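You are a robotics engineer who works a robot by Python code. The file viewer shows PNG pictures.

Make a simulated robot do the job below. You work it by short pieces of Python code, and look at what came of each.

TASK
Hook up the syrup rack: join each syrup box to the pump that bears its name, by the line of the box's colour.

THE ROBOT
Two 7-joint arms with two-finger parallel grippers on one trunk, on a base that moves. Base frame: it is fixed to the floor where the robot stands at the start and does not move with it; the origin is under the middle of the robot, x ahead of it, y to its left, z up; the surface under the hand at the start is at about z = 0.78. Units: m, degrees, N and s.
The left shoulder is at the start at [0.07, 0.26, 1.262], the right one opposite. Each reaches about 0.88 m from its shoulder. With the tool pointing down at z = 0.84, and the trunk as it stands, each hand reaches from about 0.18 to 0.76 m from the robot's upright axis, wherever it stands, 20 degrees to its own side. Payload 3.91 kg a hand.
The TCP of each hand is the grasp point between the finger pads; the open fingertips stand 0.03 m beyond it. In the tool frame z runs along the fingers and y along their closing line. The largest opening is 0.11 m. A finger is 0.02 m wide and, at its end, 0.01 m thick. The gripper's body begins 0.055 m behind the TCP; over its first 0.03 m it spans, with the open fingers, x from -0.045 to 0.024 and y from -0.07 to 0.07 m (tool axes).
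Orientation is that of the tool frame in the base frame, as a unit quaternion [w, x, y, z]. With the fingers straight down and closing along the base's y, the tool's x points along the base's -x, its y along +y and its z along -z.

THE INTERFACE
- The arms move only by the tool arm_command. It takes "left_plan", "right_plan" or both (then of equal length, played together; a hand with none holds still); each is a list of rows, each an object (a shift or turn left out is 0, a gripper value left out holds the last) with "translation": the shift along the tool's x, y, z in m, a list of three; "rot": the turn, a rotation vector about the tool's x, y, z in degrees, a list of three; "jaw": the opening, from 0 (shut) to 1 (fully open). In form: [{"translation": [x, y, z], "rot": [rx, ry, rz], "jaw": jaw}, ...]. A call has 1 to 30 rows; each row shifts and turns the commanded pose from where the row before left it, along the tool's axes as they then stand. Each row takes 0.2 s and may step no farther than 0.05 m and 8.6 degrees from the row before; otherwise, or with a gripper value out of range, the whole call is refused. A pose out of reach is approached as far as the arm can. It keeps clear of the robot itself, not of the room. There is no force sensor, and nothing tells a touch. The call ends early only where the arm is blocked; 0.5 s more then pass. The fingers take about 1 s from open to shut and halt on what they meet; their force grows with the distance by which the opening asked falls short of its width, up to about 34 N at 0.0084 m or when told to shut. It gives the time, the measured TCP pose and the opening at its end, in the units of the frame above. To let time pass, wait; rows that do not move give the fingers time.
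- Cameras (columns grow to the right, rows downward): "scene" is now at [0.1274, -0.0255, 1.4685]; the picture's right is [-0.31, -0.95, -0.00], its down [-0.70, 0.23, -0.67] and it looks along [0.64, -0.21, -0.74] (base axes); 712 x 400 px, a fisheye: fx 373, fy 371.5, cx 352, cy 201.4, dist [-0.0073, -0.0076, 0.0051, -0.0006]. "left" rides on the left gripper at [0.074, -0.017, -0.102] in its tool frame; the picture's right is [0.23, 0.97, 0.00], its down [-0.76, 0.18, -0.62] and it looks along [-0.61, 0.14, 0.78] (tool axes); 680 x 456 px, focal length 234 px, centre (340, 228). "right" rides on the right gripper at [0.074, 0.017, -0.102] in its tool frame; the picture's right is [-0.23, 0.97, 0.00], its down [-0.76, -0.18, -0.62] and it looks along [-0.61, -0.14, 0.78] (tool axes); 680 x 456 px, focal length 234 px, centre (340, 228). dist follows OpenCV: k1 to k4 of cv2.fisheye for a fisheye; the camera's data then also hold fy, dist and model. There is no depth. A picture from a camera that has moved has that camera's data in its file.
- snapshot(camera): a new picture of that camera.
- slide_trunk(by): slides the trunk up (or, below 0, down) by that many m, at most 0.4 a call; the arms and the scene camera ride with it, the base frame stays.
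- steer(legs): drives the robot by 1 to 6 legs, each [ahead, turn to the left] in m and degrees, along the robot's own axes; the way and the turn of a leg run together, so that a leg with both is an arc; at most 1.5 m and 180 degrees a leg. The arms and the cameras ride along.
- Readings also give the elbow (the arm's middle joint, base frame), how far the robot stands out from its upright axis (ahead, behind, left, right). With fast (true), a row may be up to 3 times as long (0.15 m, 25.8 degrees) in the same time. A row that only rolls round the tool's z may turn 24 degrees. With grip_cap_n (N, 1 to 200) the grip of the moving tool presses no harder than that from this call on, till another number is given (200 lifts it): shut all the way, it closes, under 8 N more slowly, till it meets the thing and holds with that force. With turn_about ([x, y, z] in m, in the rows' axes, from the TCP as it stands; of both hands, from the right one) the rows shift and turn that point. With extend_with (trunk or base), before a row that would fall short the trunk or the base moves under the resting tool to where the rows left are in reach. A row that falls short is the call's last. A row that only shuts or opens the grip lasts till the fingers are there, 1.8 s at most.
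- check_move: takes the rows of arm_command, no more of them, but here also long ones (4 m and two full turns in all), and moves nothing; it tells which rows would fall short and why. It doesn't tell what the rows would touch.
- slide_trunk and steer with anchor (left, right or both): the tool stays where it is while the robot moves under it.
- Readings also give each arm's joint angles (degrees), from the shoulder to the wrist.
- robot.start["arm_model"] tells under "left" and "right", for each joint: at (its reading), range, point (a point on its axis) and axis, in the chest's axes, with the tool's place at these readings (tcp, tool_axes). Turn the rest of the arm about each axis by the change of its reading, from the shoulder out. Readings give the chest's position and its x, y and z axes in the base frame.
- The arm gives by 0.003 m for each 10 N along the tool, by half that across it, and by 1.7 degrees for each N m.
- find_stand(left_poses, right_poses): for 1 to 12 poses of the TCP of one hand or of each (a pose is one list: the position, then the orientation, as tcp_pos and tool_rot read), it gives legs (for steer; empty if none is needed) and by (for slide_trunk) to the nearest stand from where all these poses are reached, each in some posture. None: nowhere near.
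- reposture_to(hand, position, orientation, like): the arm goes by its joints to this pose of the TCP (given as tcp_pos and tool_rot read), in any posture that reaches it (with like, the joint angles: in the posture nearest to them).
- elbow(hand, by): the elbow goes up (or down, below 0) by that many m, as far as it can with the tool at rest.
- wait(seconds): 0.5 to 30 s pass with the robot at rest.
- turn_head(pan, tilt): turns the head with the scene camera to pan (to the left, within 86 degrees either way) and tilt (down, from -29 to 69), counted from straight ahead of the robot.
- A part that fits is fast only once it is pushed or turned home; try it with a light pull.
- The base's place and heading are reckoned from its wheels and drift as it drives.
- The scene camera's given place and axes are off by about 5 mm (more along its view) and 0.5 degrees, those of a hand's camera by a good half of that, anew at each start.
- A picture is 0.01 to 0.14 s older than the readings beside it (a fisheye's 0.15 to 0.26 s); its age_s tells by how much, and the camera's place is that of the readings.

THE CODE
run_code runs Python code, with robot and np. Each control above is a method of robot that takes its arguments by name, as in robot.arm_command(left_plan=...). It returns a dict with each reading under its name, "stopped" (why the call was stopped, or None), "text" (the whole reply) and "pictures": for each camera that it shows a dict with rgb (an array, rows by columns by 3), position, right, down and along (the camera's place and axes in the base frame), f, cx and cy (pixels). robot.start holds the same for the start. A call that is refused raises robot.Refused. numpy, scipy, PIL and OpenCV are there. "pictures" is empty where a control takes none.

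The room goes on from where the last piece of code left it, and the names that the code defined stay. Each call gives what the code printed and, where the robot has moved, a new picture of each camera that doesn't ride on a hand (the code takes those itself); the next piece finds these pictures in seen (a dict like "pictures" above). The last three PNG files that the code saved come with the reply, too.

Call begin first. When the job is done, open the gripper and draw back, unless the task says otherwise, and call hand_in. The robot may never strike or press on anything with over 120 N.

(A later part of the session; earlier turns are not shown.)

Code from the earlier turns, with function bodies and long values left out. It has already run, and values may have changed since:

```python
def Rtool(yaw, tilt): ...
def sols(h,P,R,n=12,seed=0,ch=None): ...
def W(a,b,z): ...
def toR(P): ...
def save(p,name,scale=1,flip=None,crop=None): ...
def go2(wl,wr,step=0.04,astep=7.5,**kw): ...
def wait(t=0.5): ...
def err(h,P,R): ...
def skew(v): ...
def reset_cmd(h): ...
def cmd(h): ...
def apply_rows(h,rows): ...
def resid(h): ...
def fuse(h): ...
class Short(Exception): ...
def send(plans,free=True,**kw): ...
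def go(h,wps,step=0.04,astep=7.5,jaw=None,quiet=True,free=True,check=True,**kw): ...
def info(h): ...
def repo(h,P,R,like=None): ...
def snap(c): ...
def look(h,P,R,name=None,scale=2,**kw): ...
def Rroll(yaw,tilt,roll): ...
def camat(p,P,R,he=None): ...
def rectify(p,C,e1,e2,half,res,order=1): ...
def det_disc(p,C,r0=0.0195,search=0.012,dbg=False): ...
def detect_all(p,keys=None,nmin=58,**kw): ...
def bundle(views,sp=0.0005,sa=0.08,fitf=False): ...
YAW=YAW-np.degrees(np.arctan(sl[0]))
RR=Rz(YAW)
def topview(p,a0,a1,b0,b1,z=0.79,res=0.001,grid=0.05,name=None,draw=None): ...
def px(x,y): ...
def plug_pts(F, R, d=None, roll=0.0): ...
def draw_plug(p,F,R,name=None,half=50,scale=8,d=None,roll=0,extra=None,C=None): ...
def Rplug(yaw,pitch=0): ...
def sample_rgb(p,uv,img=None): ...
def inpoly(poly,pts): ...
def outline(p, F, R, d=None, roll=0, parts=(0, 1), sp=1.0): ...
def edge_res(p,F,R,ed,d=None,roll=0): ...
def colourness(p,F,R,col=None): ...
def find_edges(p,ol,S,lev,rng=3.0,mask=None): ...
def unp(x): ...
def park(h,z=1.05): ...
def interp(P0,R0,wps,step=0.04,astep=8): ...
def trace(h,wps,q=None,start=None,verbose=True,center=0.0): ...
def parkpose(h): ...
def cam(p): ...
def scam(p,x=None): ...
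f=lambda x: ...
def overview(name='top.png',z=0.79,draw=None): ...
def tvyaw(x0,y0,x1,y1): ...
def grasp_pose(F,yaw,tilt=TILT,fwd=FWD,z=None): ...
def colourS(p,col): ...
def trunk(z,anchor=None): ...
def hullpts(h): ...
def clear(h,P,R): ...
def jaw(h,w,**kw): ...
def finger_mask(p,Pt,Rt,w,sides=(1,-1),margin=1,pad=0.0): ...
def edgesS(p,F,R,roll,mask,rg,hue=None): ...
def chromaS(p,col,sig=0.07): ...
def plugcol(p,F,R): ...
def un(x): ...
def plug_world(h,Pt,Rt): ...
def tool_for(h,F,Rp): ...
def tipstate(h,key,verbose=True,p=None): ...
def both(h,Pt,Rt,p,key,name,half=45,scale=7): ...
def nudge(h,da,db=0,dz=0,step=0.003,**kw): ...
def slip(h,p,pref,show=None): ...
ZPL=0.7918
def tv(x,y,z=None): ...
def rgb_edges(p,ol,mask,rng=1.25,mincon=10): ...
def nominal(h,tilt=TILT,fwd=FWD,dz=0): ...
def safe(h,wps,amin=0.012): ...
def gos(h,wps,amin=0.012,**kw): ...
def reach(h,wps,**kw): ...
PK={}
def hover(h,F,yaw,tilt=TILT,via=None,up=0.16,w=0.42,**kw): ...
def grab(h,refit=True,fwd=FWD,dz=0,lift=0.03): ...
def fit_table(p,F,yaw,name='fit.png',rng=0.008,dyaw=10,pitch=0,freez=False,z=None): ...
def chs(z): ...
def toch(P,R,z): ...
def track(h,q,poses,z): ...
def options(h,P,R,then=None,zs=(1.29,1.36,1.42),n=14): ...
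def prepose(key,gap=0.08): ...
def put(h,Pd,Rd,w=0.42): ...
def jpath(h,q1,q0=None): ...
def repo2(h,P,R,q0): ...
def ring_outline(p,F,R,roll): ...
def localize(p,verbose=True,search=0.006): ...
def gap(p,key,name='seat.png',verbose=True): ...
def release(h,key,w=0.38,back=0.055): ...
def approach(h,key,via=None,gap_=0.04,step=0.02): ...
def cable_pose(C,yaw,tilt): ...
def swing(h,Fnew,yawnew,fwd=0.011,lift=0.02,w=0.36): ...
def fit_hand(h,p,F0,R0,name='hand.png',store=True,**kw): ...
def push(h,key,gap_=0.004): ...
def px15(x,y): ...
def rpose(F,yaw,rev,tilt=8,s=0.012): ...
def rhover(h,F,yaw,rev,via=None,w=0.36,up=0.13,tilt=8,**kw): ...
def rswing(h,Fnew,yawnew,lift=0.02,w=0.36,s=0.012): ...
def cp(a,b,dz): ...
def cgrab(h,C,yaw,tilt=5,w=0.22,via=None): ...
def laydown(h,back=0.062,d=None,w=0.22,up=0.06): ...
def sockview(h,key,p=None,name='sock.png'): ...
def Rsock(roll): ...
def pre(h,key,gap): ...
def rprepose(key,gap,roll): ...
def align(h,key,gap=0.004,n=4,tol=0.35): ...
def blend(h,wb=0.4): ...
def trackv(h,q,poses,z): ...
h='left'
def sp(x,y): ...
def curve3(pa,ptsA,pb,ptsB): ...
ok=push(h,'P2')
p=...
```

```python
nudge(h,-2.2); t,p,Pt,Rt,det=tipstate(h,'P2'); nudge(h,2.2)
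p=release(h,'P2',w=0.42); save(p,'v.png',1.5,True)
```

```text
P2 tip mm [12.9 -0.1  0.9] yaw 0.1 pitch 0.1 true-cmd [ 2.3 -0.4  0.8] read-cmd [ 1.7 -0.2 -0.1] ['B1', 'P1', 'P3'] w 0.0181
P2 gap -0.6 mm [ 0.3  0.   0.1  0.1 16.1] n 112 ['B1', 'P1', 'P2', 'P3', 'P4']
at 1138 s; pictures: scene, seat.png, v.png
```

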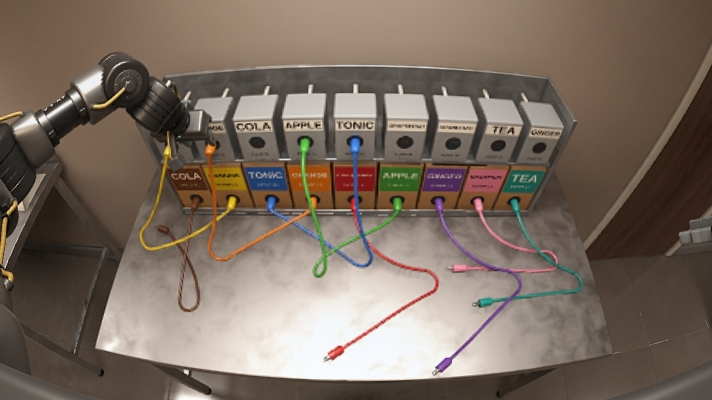

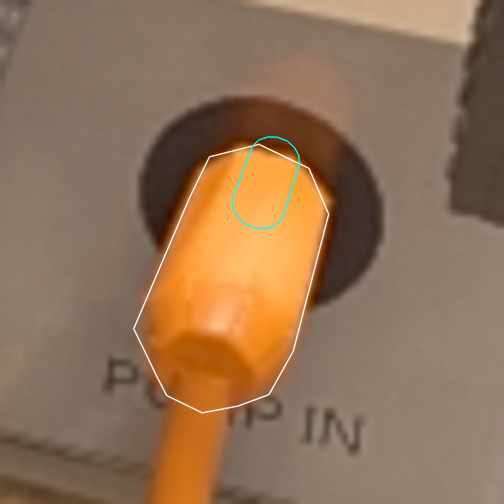

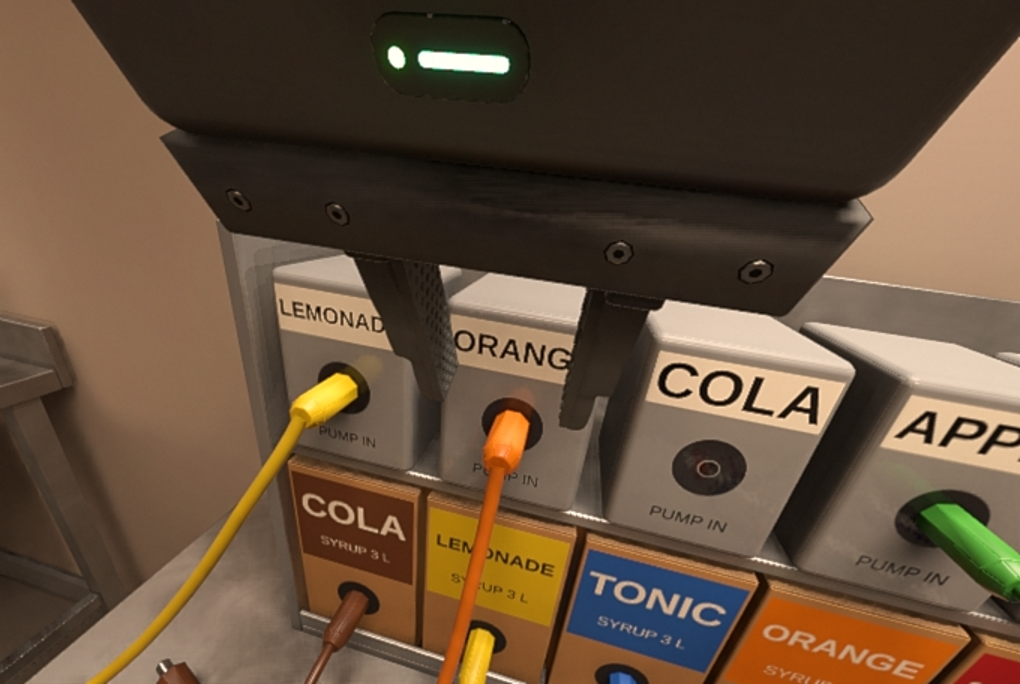

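```python
def push(h,key,gap_=0.004):
    tip,p0,Pt,Rt=align(h,key,gap_,n=3,tol=0.6)
    ca=tip[0]
    def to(depth,dz=0):
        nonlocal ca
        nudge(h,depth-ca,0,dz,step=0.002); ca=depth; t,p,Pt,Rt,det=tipstate(h,key,verbose=False); s_=slip(h,p,p0)
        print('   cmd %.1f tip'%ca,np.round(t,1),'lag %.1f read %.1f'%(ca-t[0],-(RR.T@(p['tcp'][0]-p['cmd'][0]))[0]*1000),'slip',s_['mm'],s_['c'],list(det))
        if s_['c']<0.5: s_['mm']=0
        return t,s_,p
    t,s_,p=to(4.5)
    if t[0]<1.2 or abs(s_['mm'])>1.5: print('BLOCKED at the mouth?'); return False
    t,s_,p=to(12); t12=t[0]
    if t[0]<6 or abs(s_['mm'])>1.5: print('BLOCKED?'); return False
    t,s_,p=to(20.0)
    if abs(s_['mm'])>2: print('SLIP'); return False
    for i in range(3):
        t2,s_,p=to(ca+1.7)
        if t2[0]-t[0]<0.45 and t2[0]>max(12.0,t12+4.5): break
        t=t2
    else: print('no plateau'); to(t2[0]); return False
    home=t2[0]; t,s_,p=to(home-2.2)
    print('HOME at %.1f; after light pull %.1f'%(home,t[0])); 
    nudge(h,2.2); return home-t[0]<0.7
Pc,Rc=cgrab(h,W(-0.240,0.400,0.79),YAW+10,via=[(W(-0.18,0.35,1.16),Rtool(YAW-10,30)),(W(-0.30,0.40,1.08),Rtool(YAW-5,15)),(W(-0.27,0.40,0.95),Rtool(YAW+5,8))])
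```

```text
left cmd [-0.2427  0.3992  0.8441] res [-1.2 -1.1 -0.5] [-0.1  0.2  0.1] w 0.024 J [57.3, 44.0, -97.0, 73.2, -50.3, -16.3, 124.3]
at 1143 s; pictures: scene, v.png, tl.png
```

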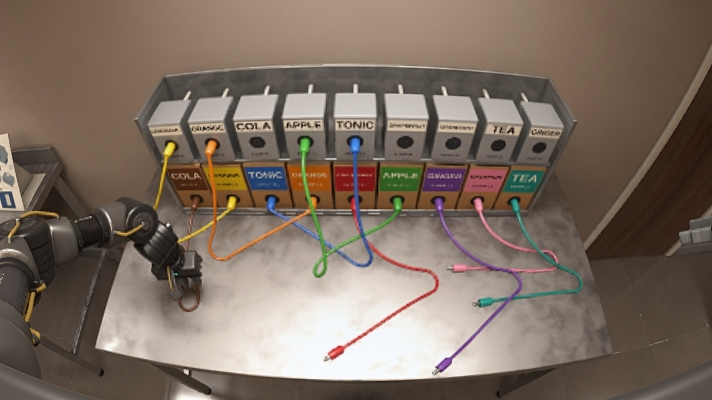

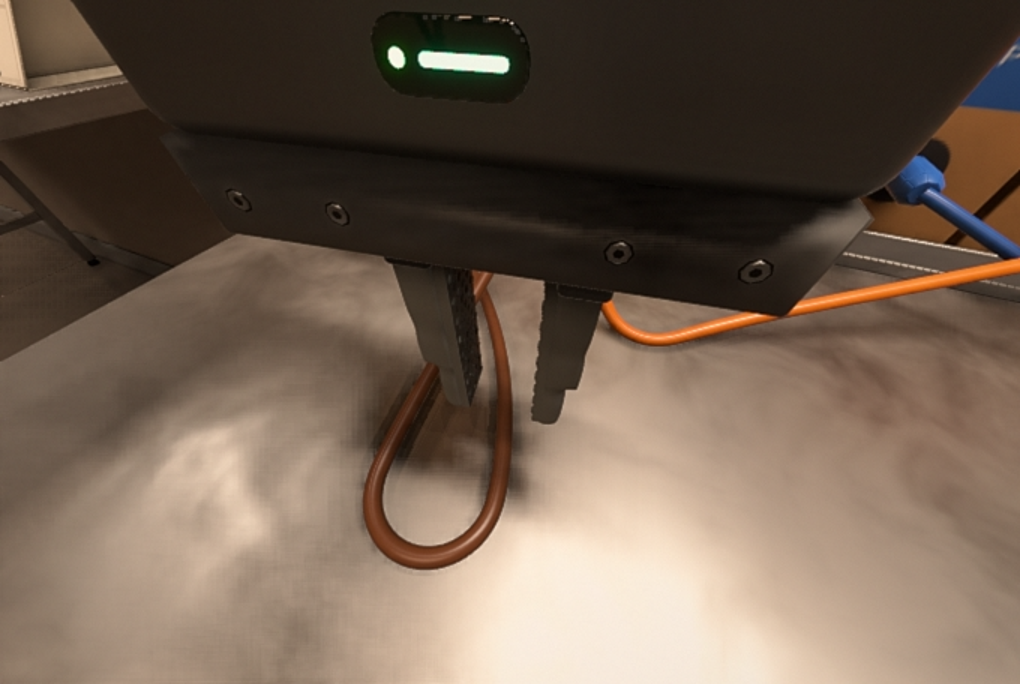

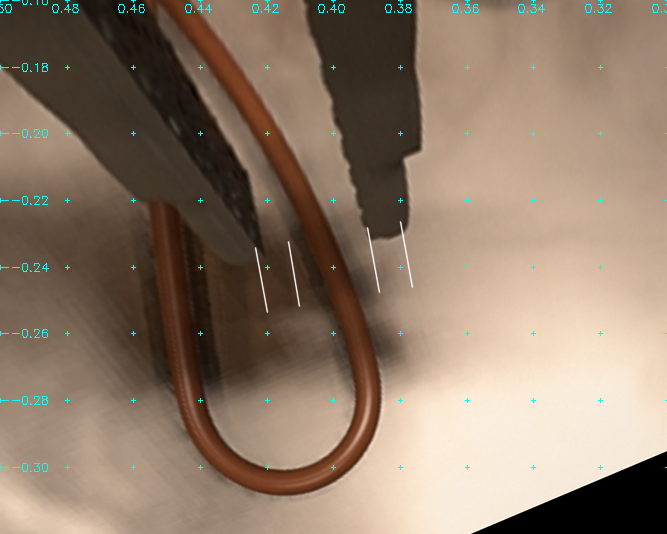

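```python
gos(h,[(Pc,Rc)],step=0.008); wait(); print('width',jaw(h,0))
def cp(a,b,yw,dz=0.008):
    P,R=cable_pose(W(a,b,0.79),YAW+yw,5); return P+[0,0,dz],R
gos(h,[cp(-0.25,0.40,10),cp(-0.30,0.385,0),cp(-0.315,0.39,-25),cp(-0.32,0.41,-55)],step=0.012,astep=5); wait(1)
p=overview(); save(snap(h),'v.png',1.5,True)
```

```text
width 0.007
at 1150 s; pictures: scene, top.png, v.png
```

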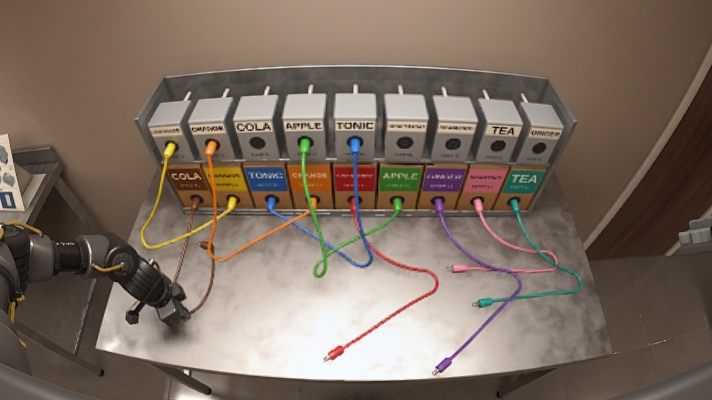

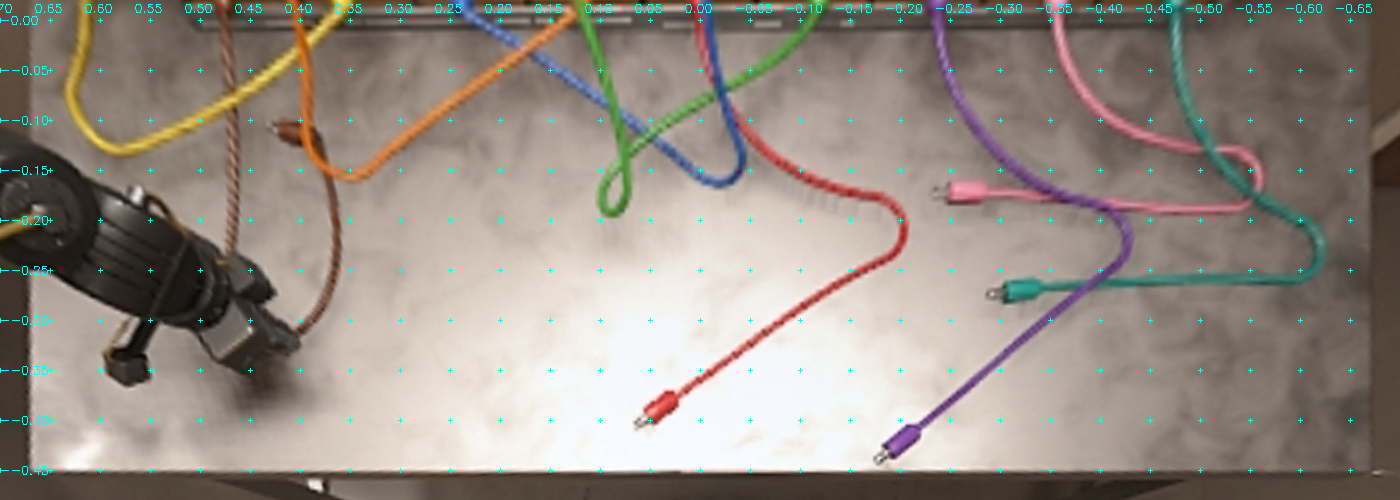

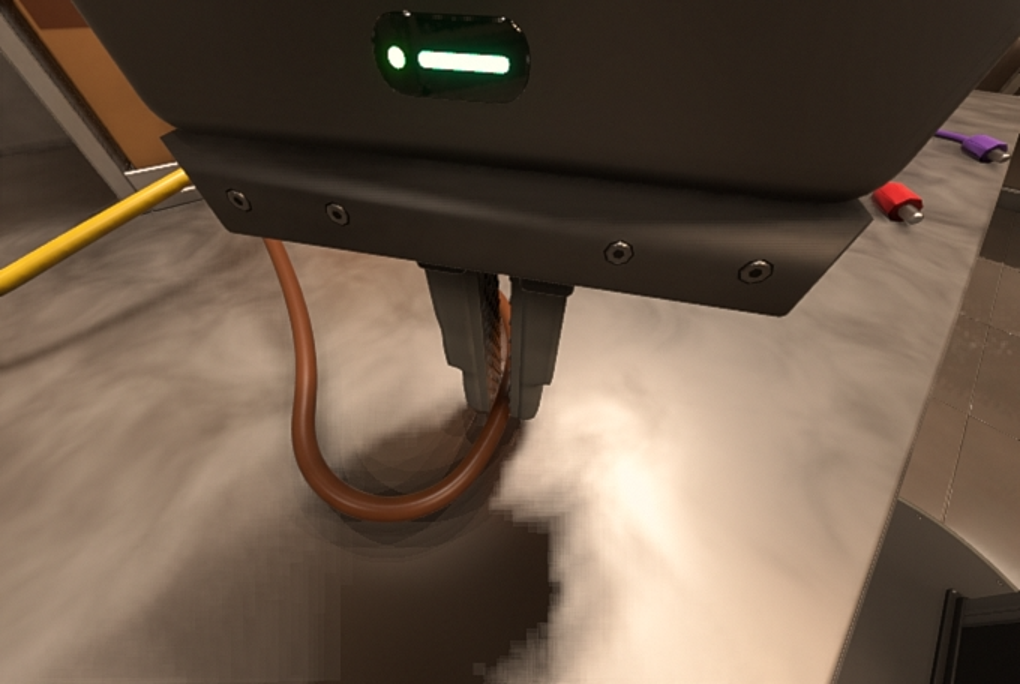

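```python
gos(h,[cp(-0.325,0.43,-85,0.015),cp(-0.325,0.455,-120,0.025),cp(-0.32,0.47,-145,0.03)],step=0.012,astep=5); wait(1)
p=overview(); save(snap(h),'v.png',1.5,True)
```

```text
at 1156 s; pictures: scene, top.png, v.png
```

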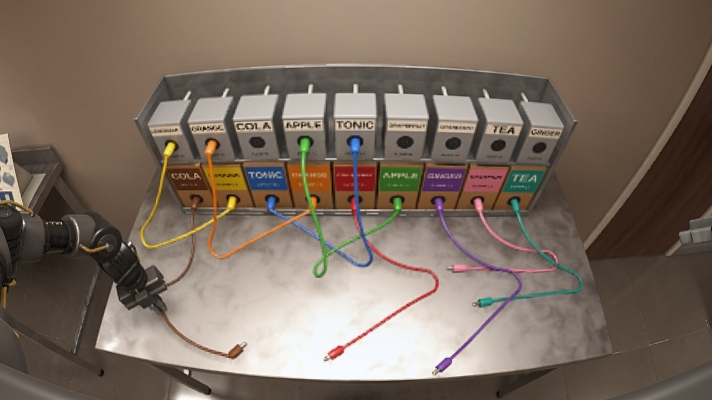

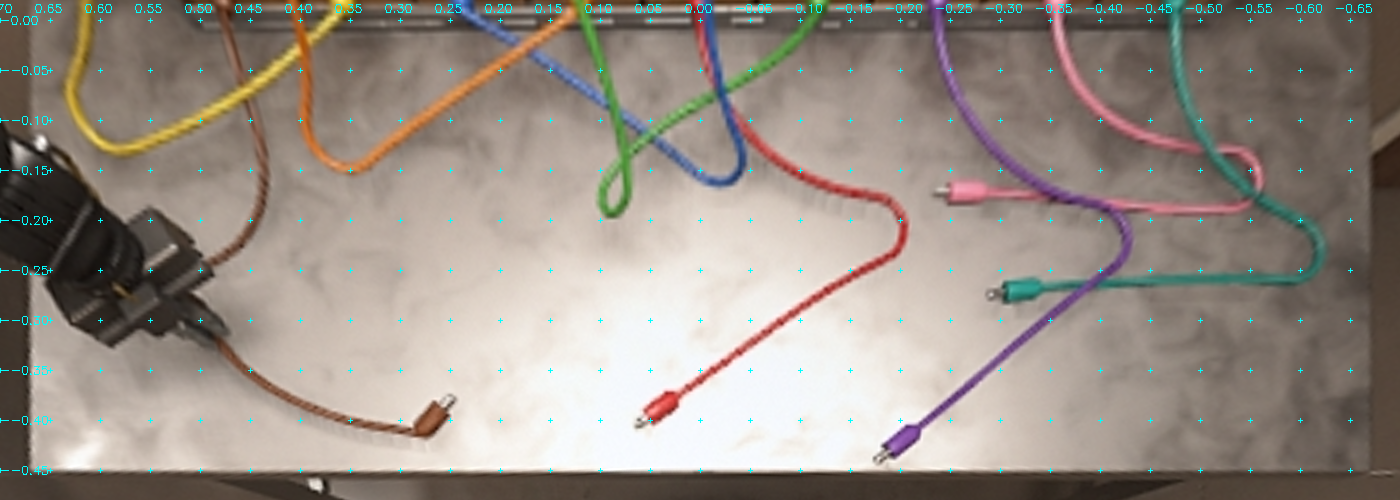

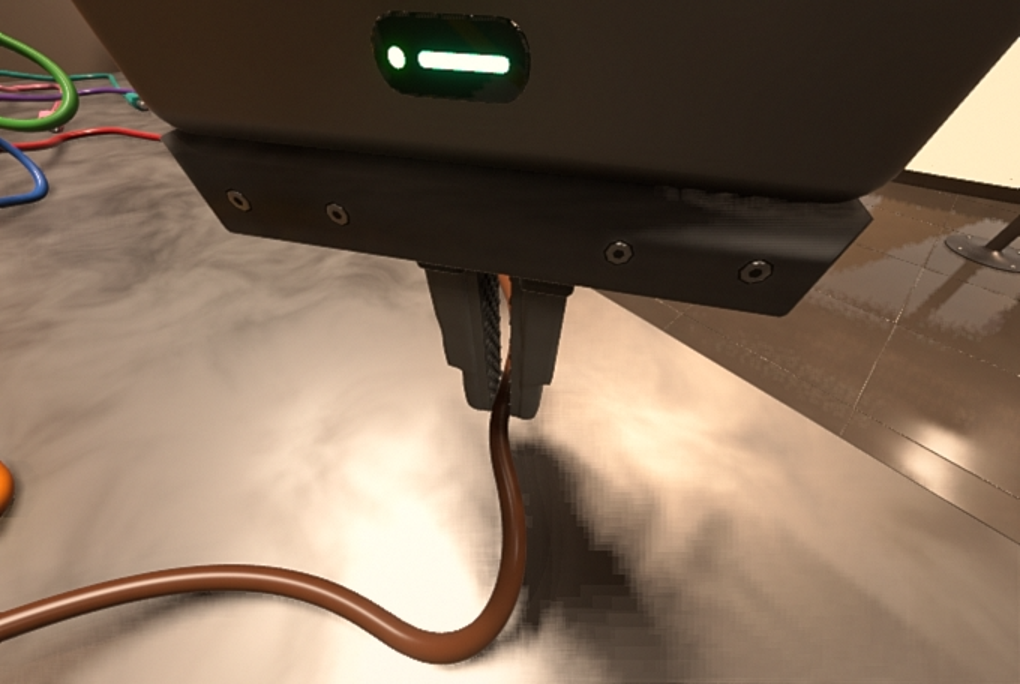

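```python
gos(h,[cp(-0.285,0.48,-135,0.015),cp(-0.275,0.49,-128,0.002)],step=0.01,astep=4); wait()
jaw(h,0.3); P,R=cmd(h); gos(h,[(P+[0,0,0.07],R),(W(-0.36,0.45,0.98),Rtool(YAW-90,15))],step=0.02); wait()
p=overview()
```

```text
at 1162 s; pictures: scene, top.png
```

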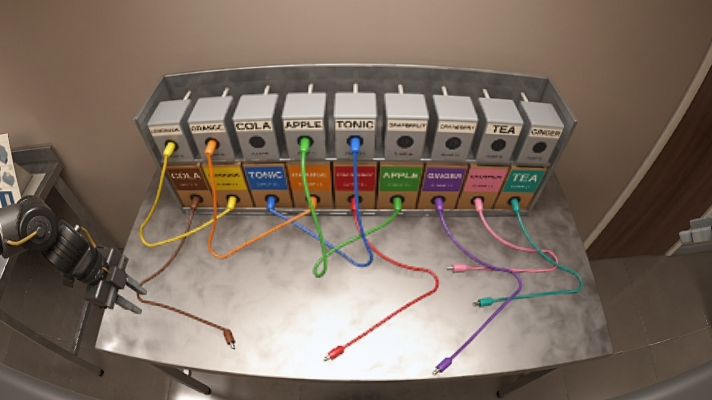

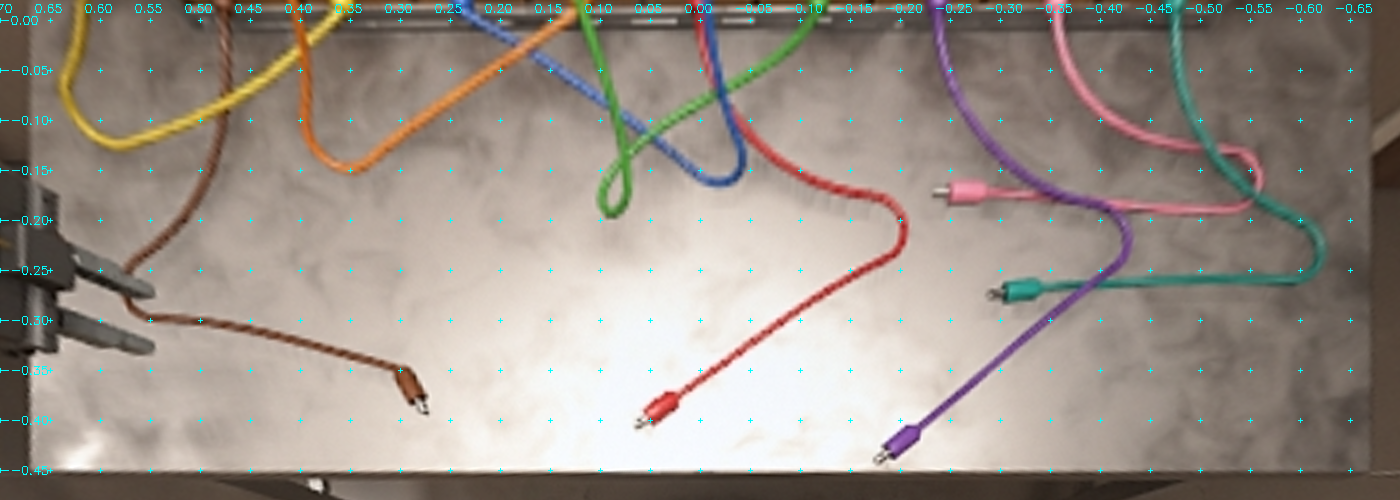

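```python
hover(h,tv(419,402),YAW-150,up=0.10,w=0.42)
p=grab(h)
```

```text
left cmd [-0.3576  0.2952  0.8601] res [0.8 1.2 0.4] [ 0.  -0.1  0.1] w 0.0458 J [66.0, 35.4, -118.0, 77.2, -54.3, 18.0, -18.8]
plug [-0.3769  0.2819  0.7918] yaw -150.5 pitch 0.1 roll -1 moved [ 5.1  0.9 -0. ] res 0.16 n 121
plug [-0.3761  0.2818  0.7918] yaw -150.3 pitch -0.0 roll -2 moved [ 0.8 -0.1 -0. ] res 0.20 n 111
left cmd [-0.3517  0.2956  0.815 ] res [ 0.8 -0.4 -0.1] [-0.1 -0.1 -0. ] w 0.0458 J [61.2, 29.8, -119.8, 64.5, -51.7, 21.8, -23.8]
width 0.0181
inhand init [1.  1.5] final [ 0.3  0.2 -0.3 -0.1 -1.2 -0.6] tip [ 0.3  0.2 -0.6] n 62 37 res 0.63
at 1172 s; pictures: scene, v.png, fit.png, hand.png
```

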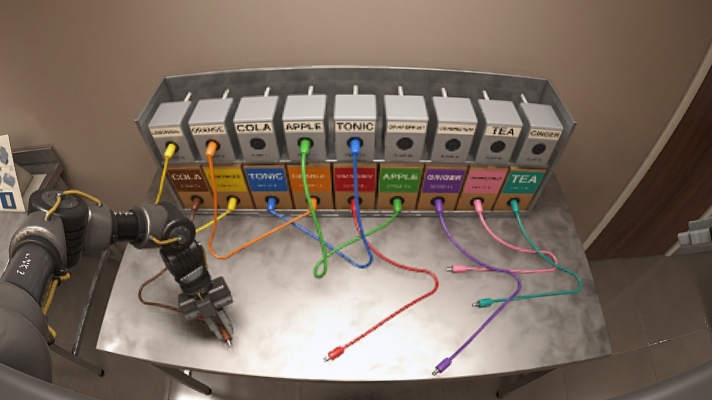

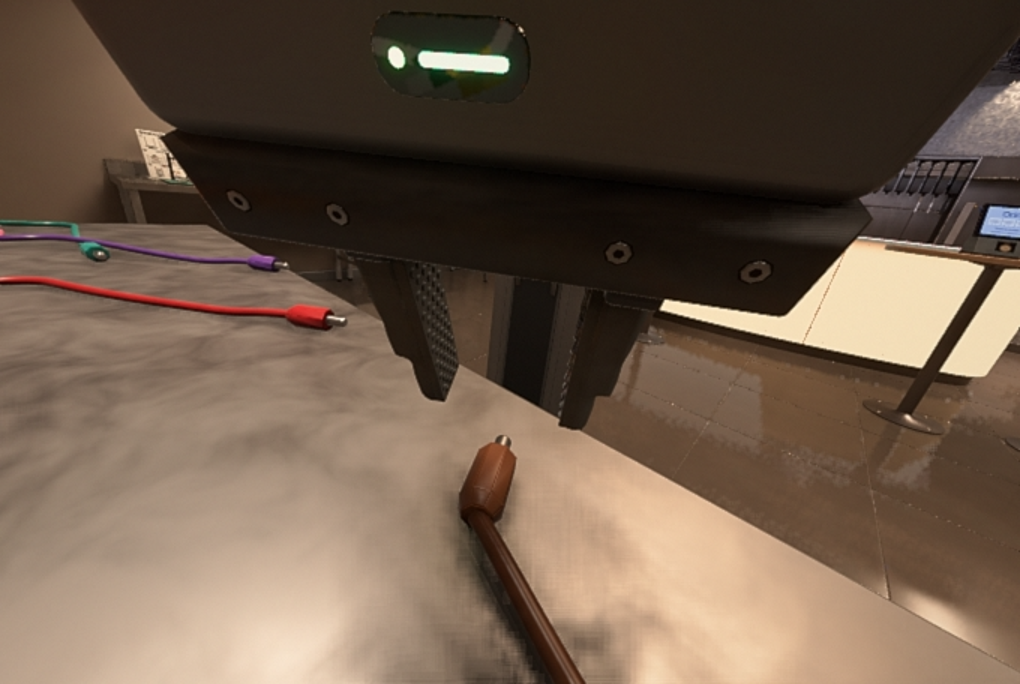

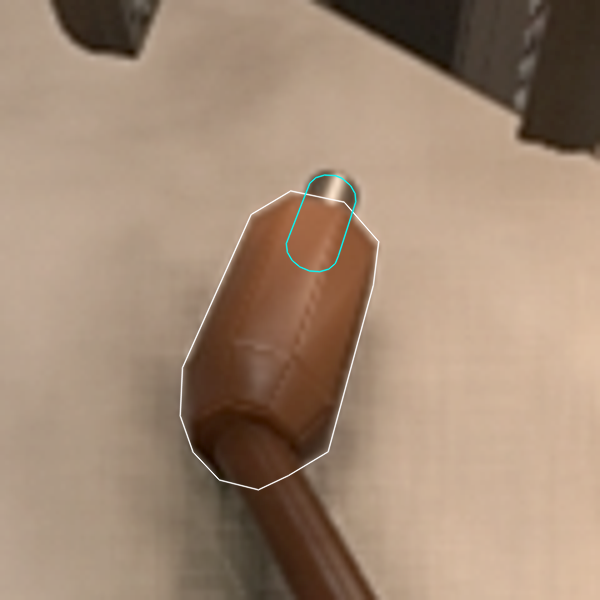

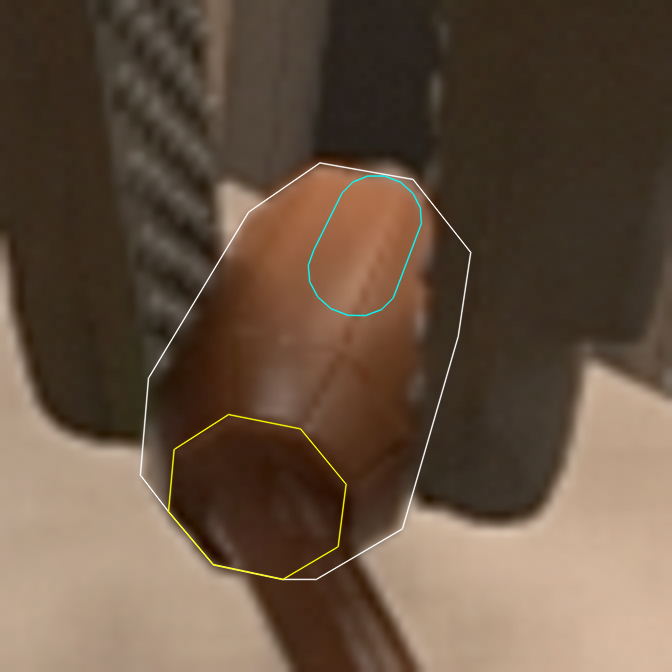

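```python
approach(h,'P3',via=[(W(-0.33,0.28,0.94),Rtool(YAW-110,30)),(W(-0.24,0.24,1.06),Rtool(YAW-65,30)),(W(-0.15,0.22,1.10),Rtool(YAW-15,30))],step=0.018)
localize(PK[h]['p2']); p=scam(snap('scene')); save(p,'s.png',1.8)
```

```text
left cmd [-0.0836  0.2199  1.0793] res [ 0.4  0.1 -0. ] [ 0.  -0.   0.1] w 0.0181 J [79.1, 30.7, -89.5, 88.0, -65.1, -33.1, 138.8]
{'c': 0.37, 'du': 0.75, 'dv': 0.375, 'mm': -0.1}
inhand init [-1.5 -3. ] final [ 0.2 -0.3 -0.4 -1.  -1.1  1.5] tip [ 0.2 -0.5 -0.7] n 67 39 res 0.70
P3 tip mm [-39.4   0.7   0.1] yaw -0.0 pitch 0.0 true-cmd [ 0.7  0.6 -0. ] read-cmd [ 0.4  0.1 -0. ] ['B1', 'B2', 'B3', 'B4', 'P1', 'P2', 'P4', 'P5'] w 0.0181
inhand init [1.  1.5] final [ 0.3  0.2 -0.3 -0.1 -1.2 -0.6] tip [ 0.3  0.2 -0.6] n 62 37 res 0.63
every row is in reach
loc {'B1': (56, 19.88), 'B2': (55, 19.78), 'B3': (58, 19.79), 'B4': (54, 19.8), 'P1': (53, 18.59), 'P2': (50, 18.54), 'P4': (48, 18.48), 'P5': (51, 18.56)} true-cmd [ 0.7  0.6 -0. ] [ 0.07 -0.02 -0.03] res 0.15
at 1179 s; pictures: scene, v.png, hand.png, s.png
```

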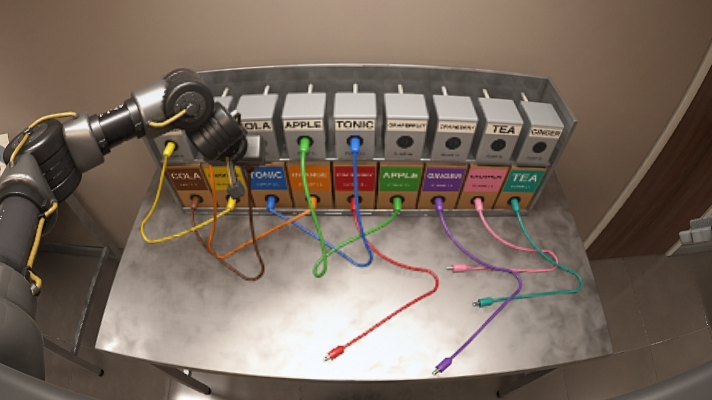

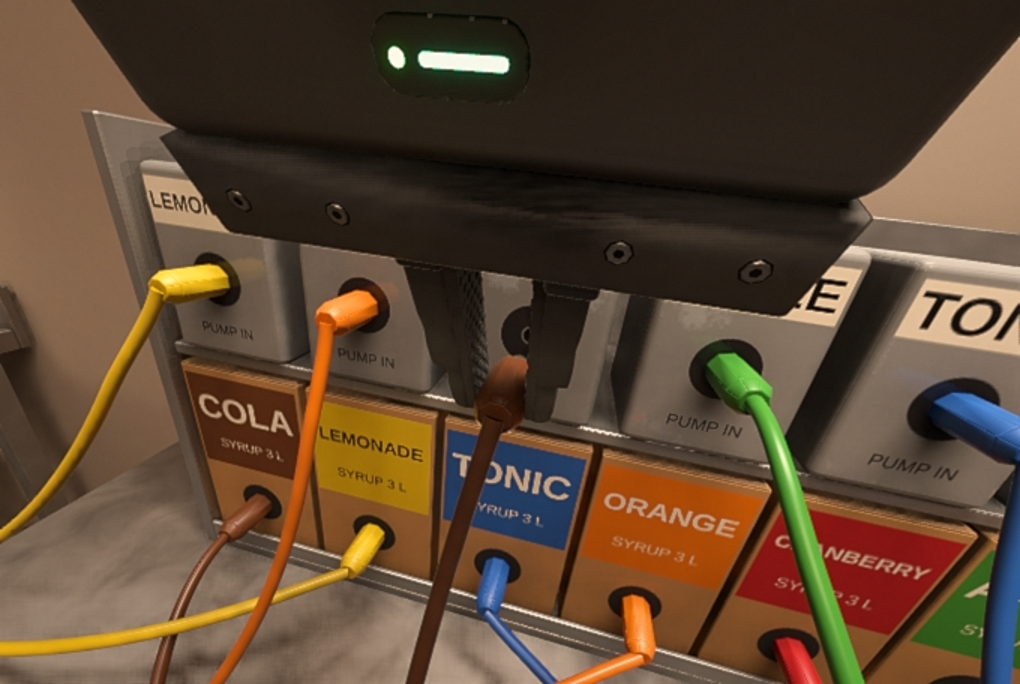

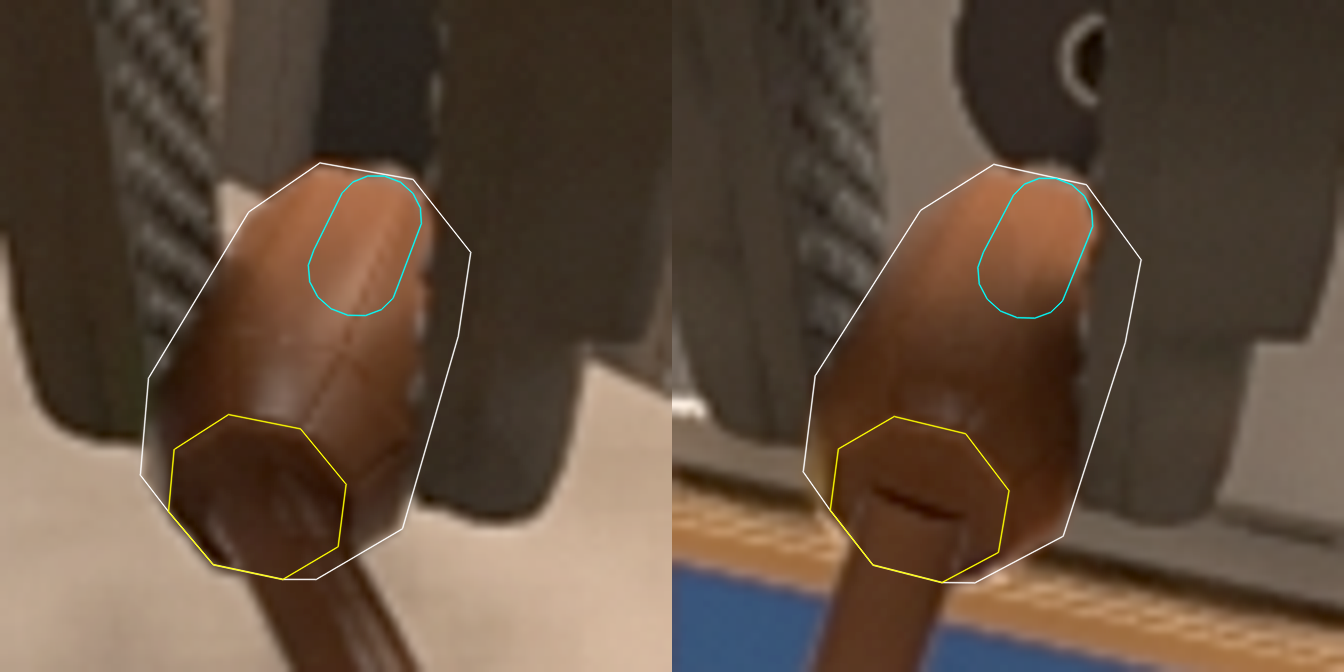

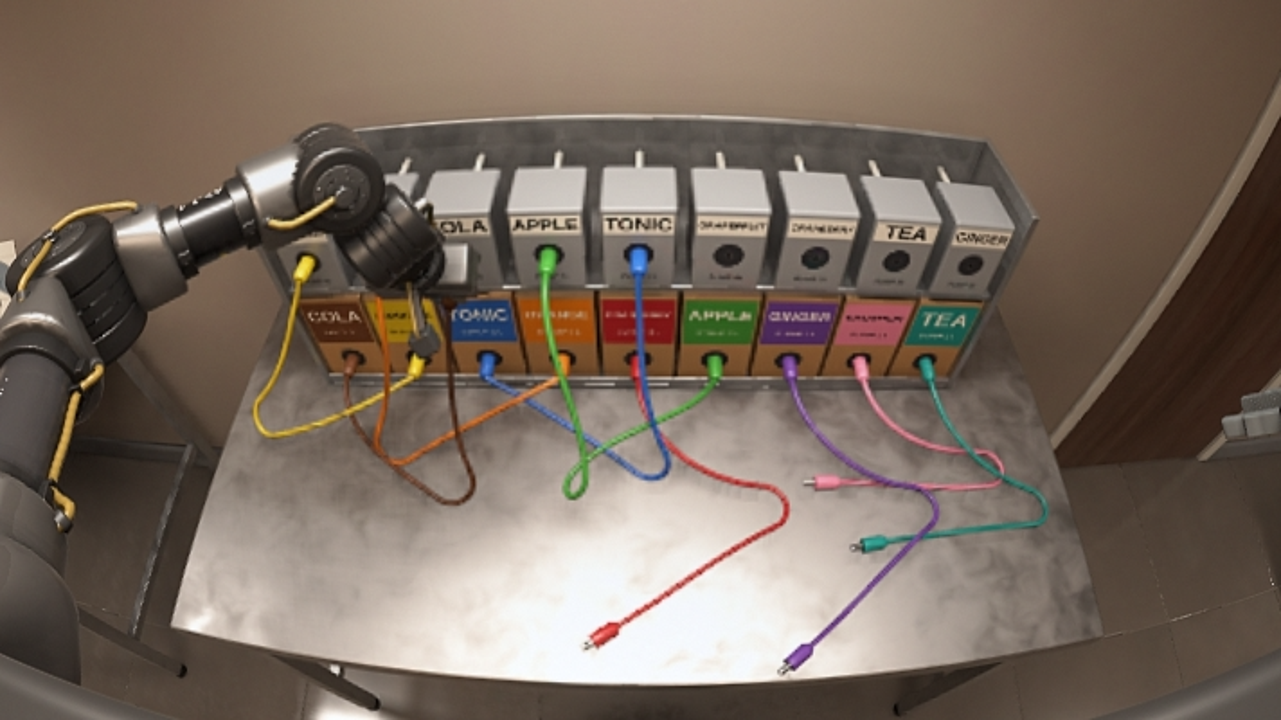

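```python
blend(h,0.3); ok=push(h,'P3'); print(ok)
if ok:
    p=release(h,'P3',w=0.42); save(p,'v.png',1.5,True)
```

```text
inhand init [1.  1.5] final [ 0.3  0.2 -0.3 -0.1 -1.2 -0.6] tip [ 0.3  0.2 -0.6] n 62 37 res 0.63
inhand init [-1.5 -3. ] final [ 0.2 -0.3 -0.4 -1.  -1.1  1.5] tip [ 0.2 -0.5 -0.7] n 67 39 res 0.70
P3 tip mm [-4.   0.5  0.1] yaw 0.1 pitch 0.0 true-cmd [0.1 0.5 0.1] read-cmd [-0.7 -0.3 -0.5] ['B2', 'B3', 'B4', 'P1', 'P2', 'P4'] w 0.0181
   cmd 4.5 tip [ 2.7 -0.2  1.2] lag 1.8 read 2.1 slip 0.1 0.9 ['B2', 'B3', 'P1', 'P2', 'P4']
   cmd 12.0 tip [ 7.8 -0.1  1.3] lag 4.2 read 4.6 slip 0.1 0.87 ['B2', 'B3', 'P1', 'P2', 'P4']
   cmd 20.0 tip [13.1 -0.1  1.3] lag 6.9 read 6.5 slip 0.1 0.9 ['B2', 'B3', 'P1', 'P2', 'P4']
   cmd 21.7 tip [13.1 -0.1  1.3] lag 8.6 read 8.1 slip 0.1 0.9 ['B2', 'B3', 'P1', 'P2', 'P4']
   cmd 10.9 tip [13.3 -0.2  1.2] lag -2.4 read -2.8 slip 0.1 0.92 ['B2', 'B3', 'P1', 'P2', 'P4']
HOME at 13.1; after light pull 13.3
True
P3 gap -0.8 mm [ 0.1 -0.  -0.1 -0.2 -1.5] n 115 ['B1', 'B2', 'B3', 'P1', 'P2', 'P3', 'P4', 'P5']
at 1192 s; pictures: scene, seat.png, v.png
```

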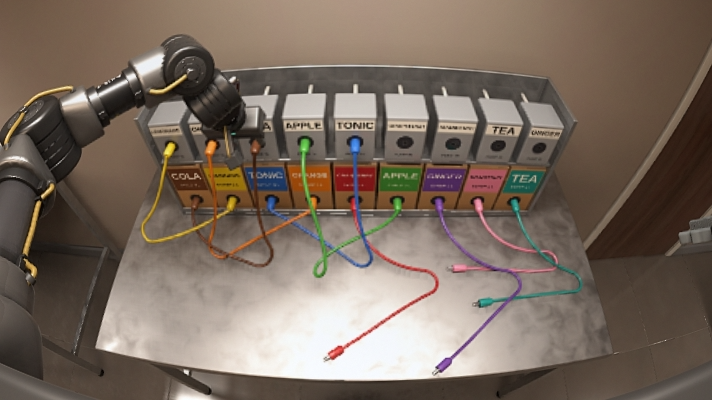

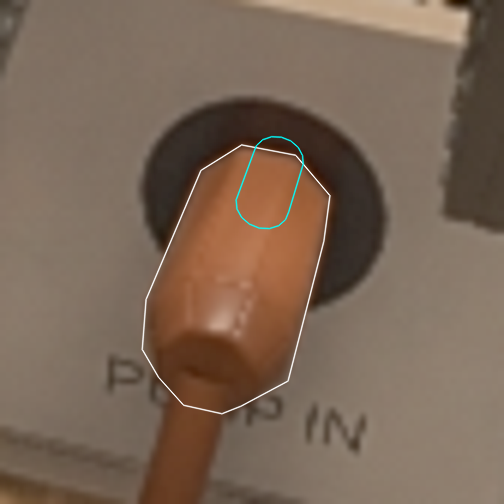

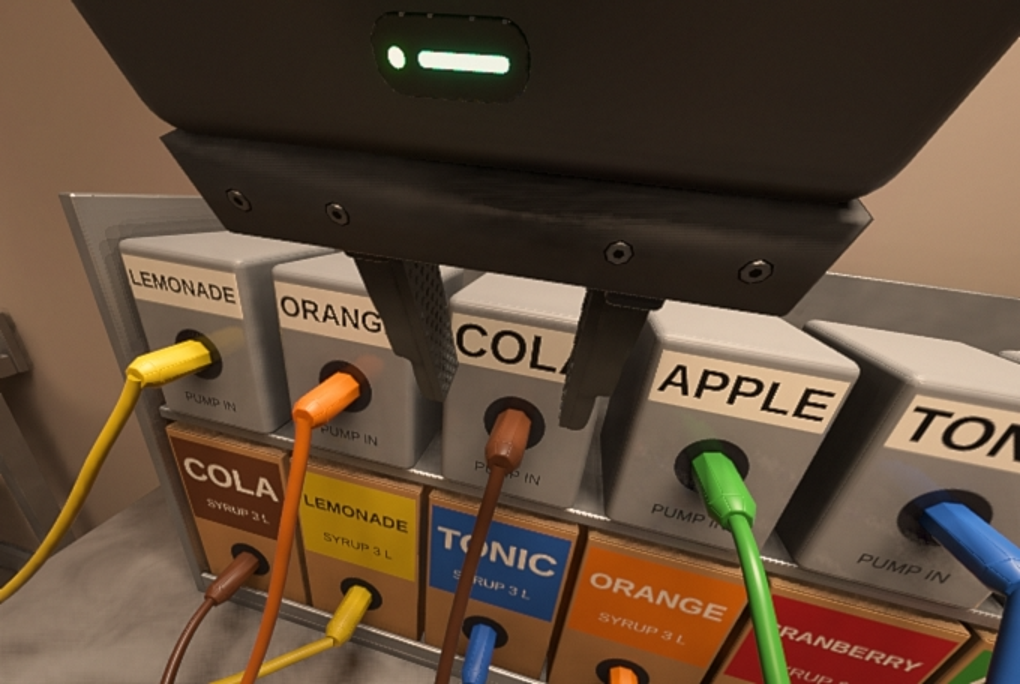

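```python
gos(h,[(W(-0.18,0.25,1.17),Rtool(YAW-15,30)),(W(-0.30,0.42,1.19),Rtool(YAW-25,30)),(W(-0.36,0.60,1.22),Rtool(YAW-25,30))]); wait()
trunk(1.37); p=overview()
h='right'
hover(h,W(-0.171,-0.249,ZPL),YAW+88,via=[(W(-0.27,-0.40,1.05),Rtool(YAW+60,30))],up=0.13,w=0.34)
```

```text
chest [0.1324, -0.0581, 1.3703]
right cmd [-0.1743 -0.2776  0.8591] res [-0.1 -0.5 -0.1] [0.1 0.  0.2] w 0.0372 J [65.4, 36.9, -103.1, 64.2, -41.1, 19.8, 32.2]
plug [-0.1722 -0.2508  0.7918] yaw 90.0 pitch 0.2 roll -1 moved [-1.2 -1.8 -0. ] res 0.13 n 124
at 1201 s; pictures: scene, top.png, v.png, fit.png
```

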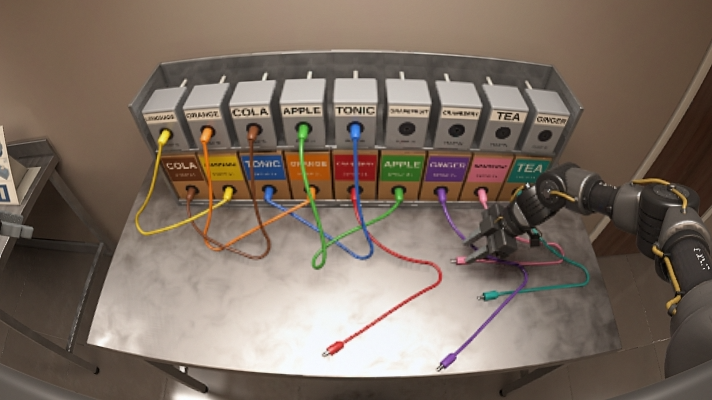

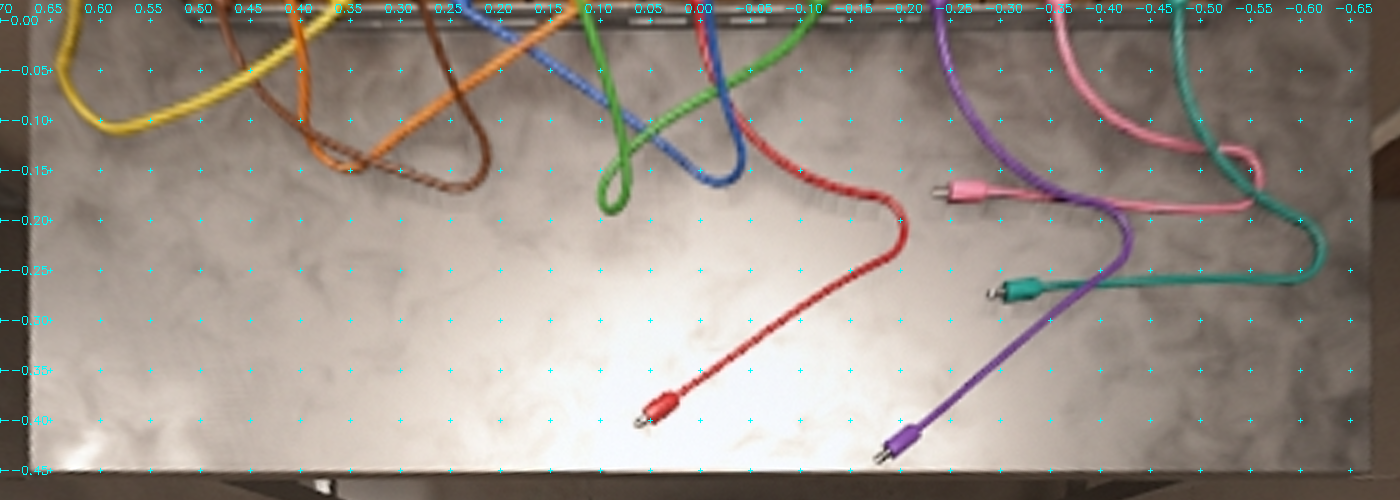

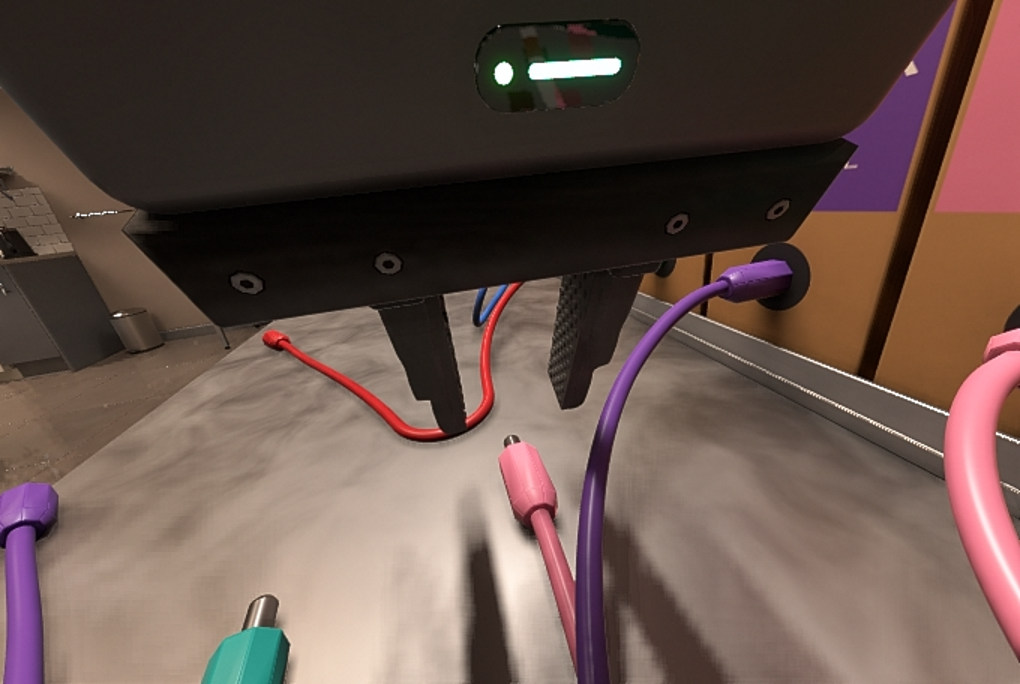

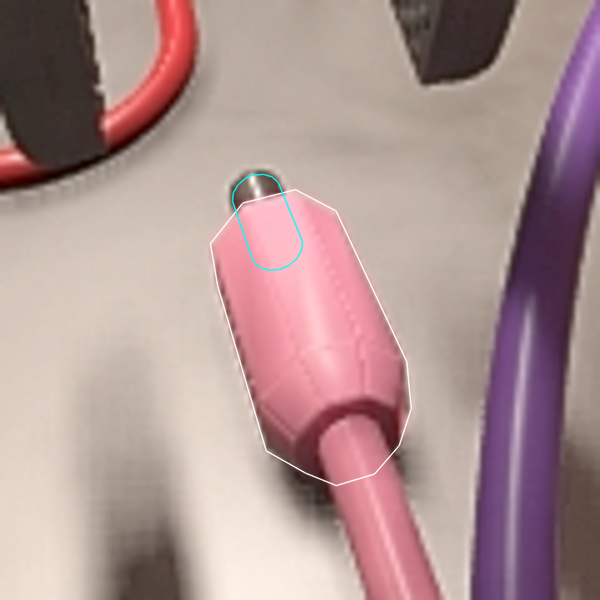

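```python
p=grab(h,lift=0.025)
gos(h,[(W(-0.21,-0.20,0.86),Rtool(YAW+85,30)),(W(-0.22,-0.15,0.93),Rtool(YAW+70,30)),(W(-0.20,-0.14,1.02),Rtool(YAW+50,30))],step=0.015); wait(1); info(h)
p=scam(snap('scene')); save(p,'s.png',1.8); save(snap(h),'v.png',1.5,True)
```

```text
plug [-0.1723 -0.2521  0.7918] yaw 90.0 pitch 0.2 roll 0 moved [-0.2 -1.3 -0. ] res 0.14 n 123
right cmd [-0.172  -0.2792  0.8154] res [0.8 1.8 0.9] [-0.  -0.1  0. ] w 0.0372 J [61.7, 31.2, -105.3, 52.1, -38.5, 25.4, 27.1]
width 0.0182
inhand init [-1.   4.5] final [ 3.9 -0.2 -2.4  1.7  5.6  3.4] tip [ 3.8  0.3 -1. ] n 76 25 res 0.59
right cmd [-0.2001 -0.1399  1.0201] res [-0.4  0.3 -0.1] [0.1 0.2 0.1] w 0.0182 J [71.3, 37.5, -87.4, 108.7, -55.3, -24.9, 99.9]
at 1213 s; pictures: scene, hand.png, s.png, v.png
```

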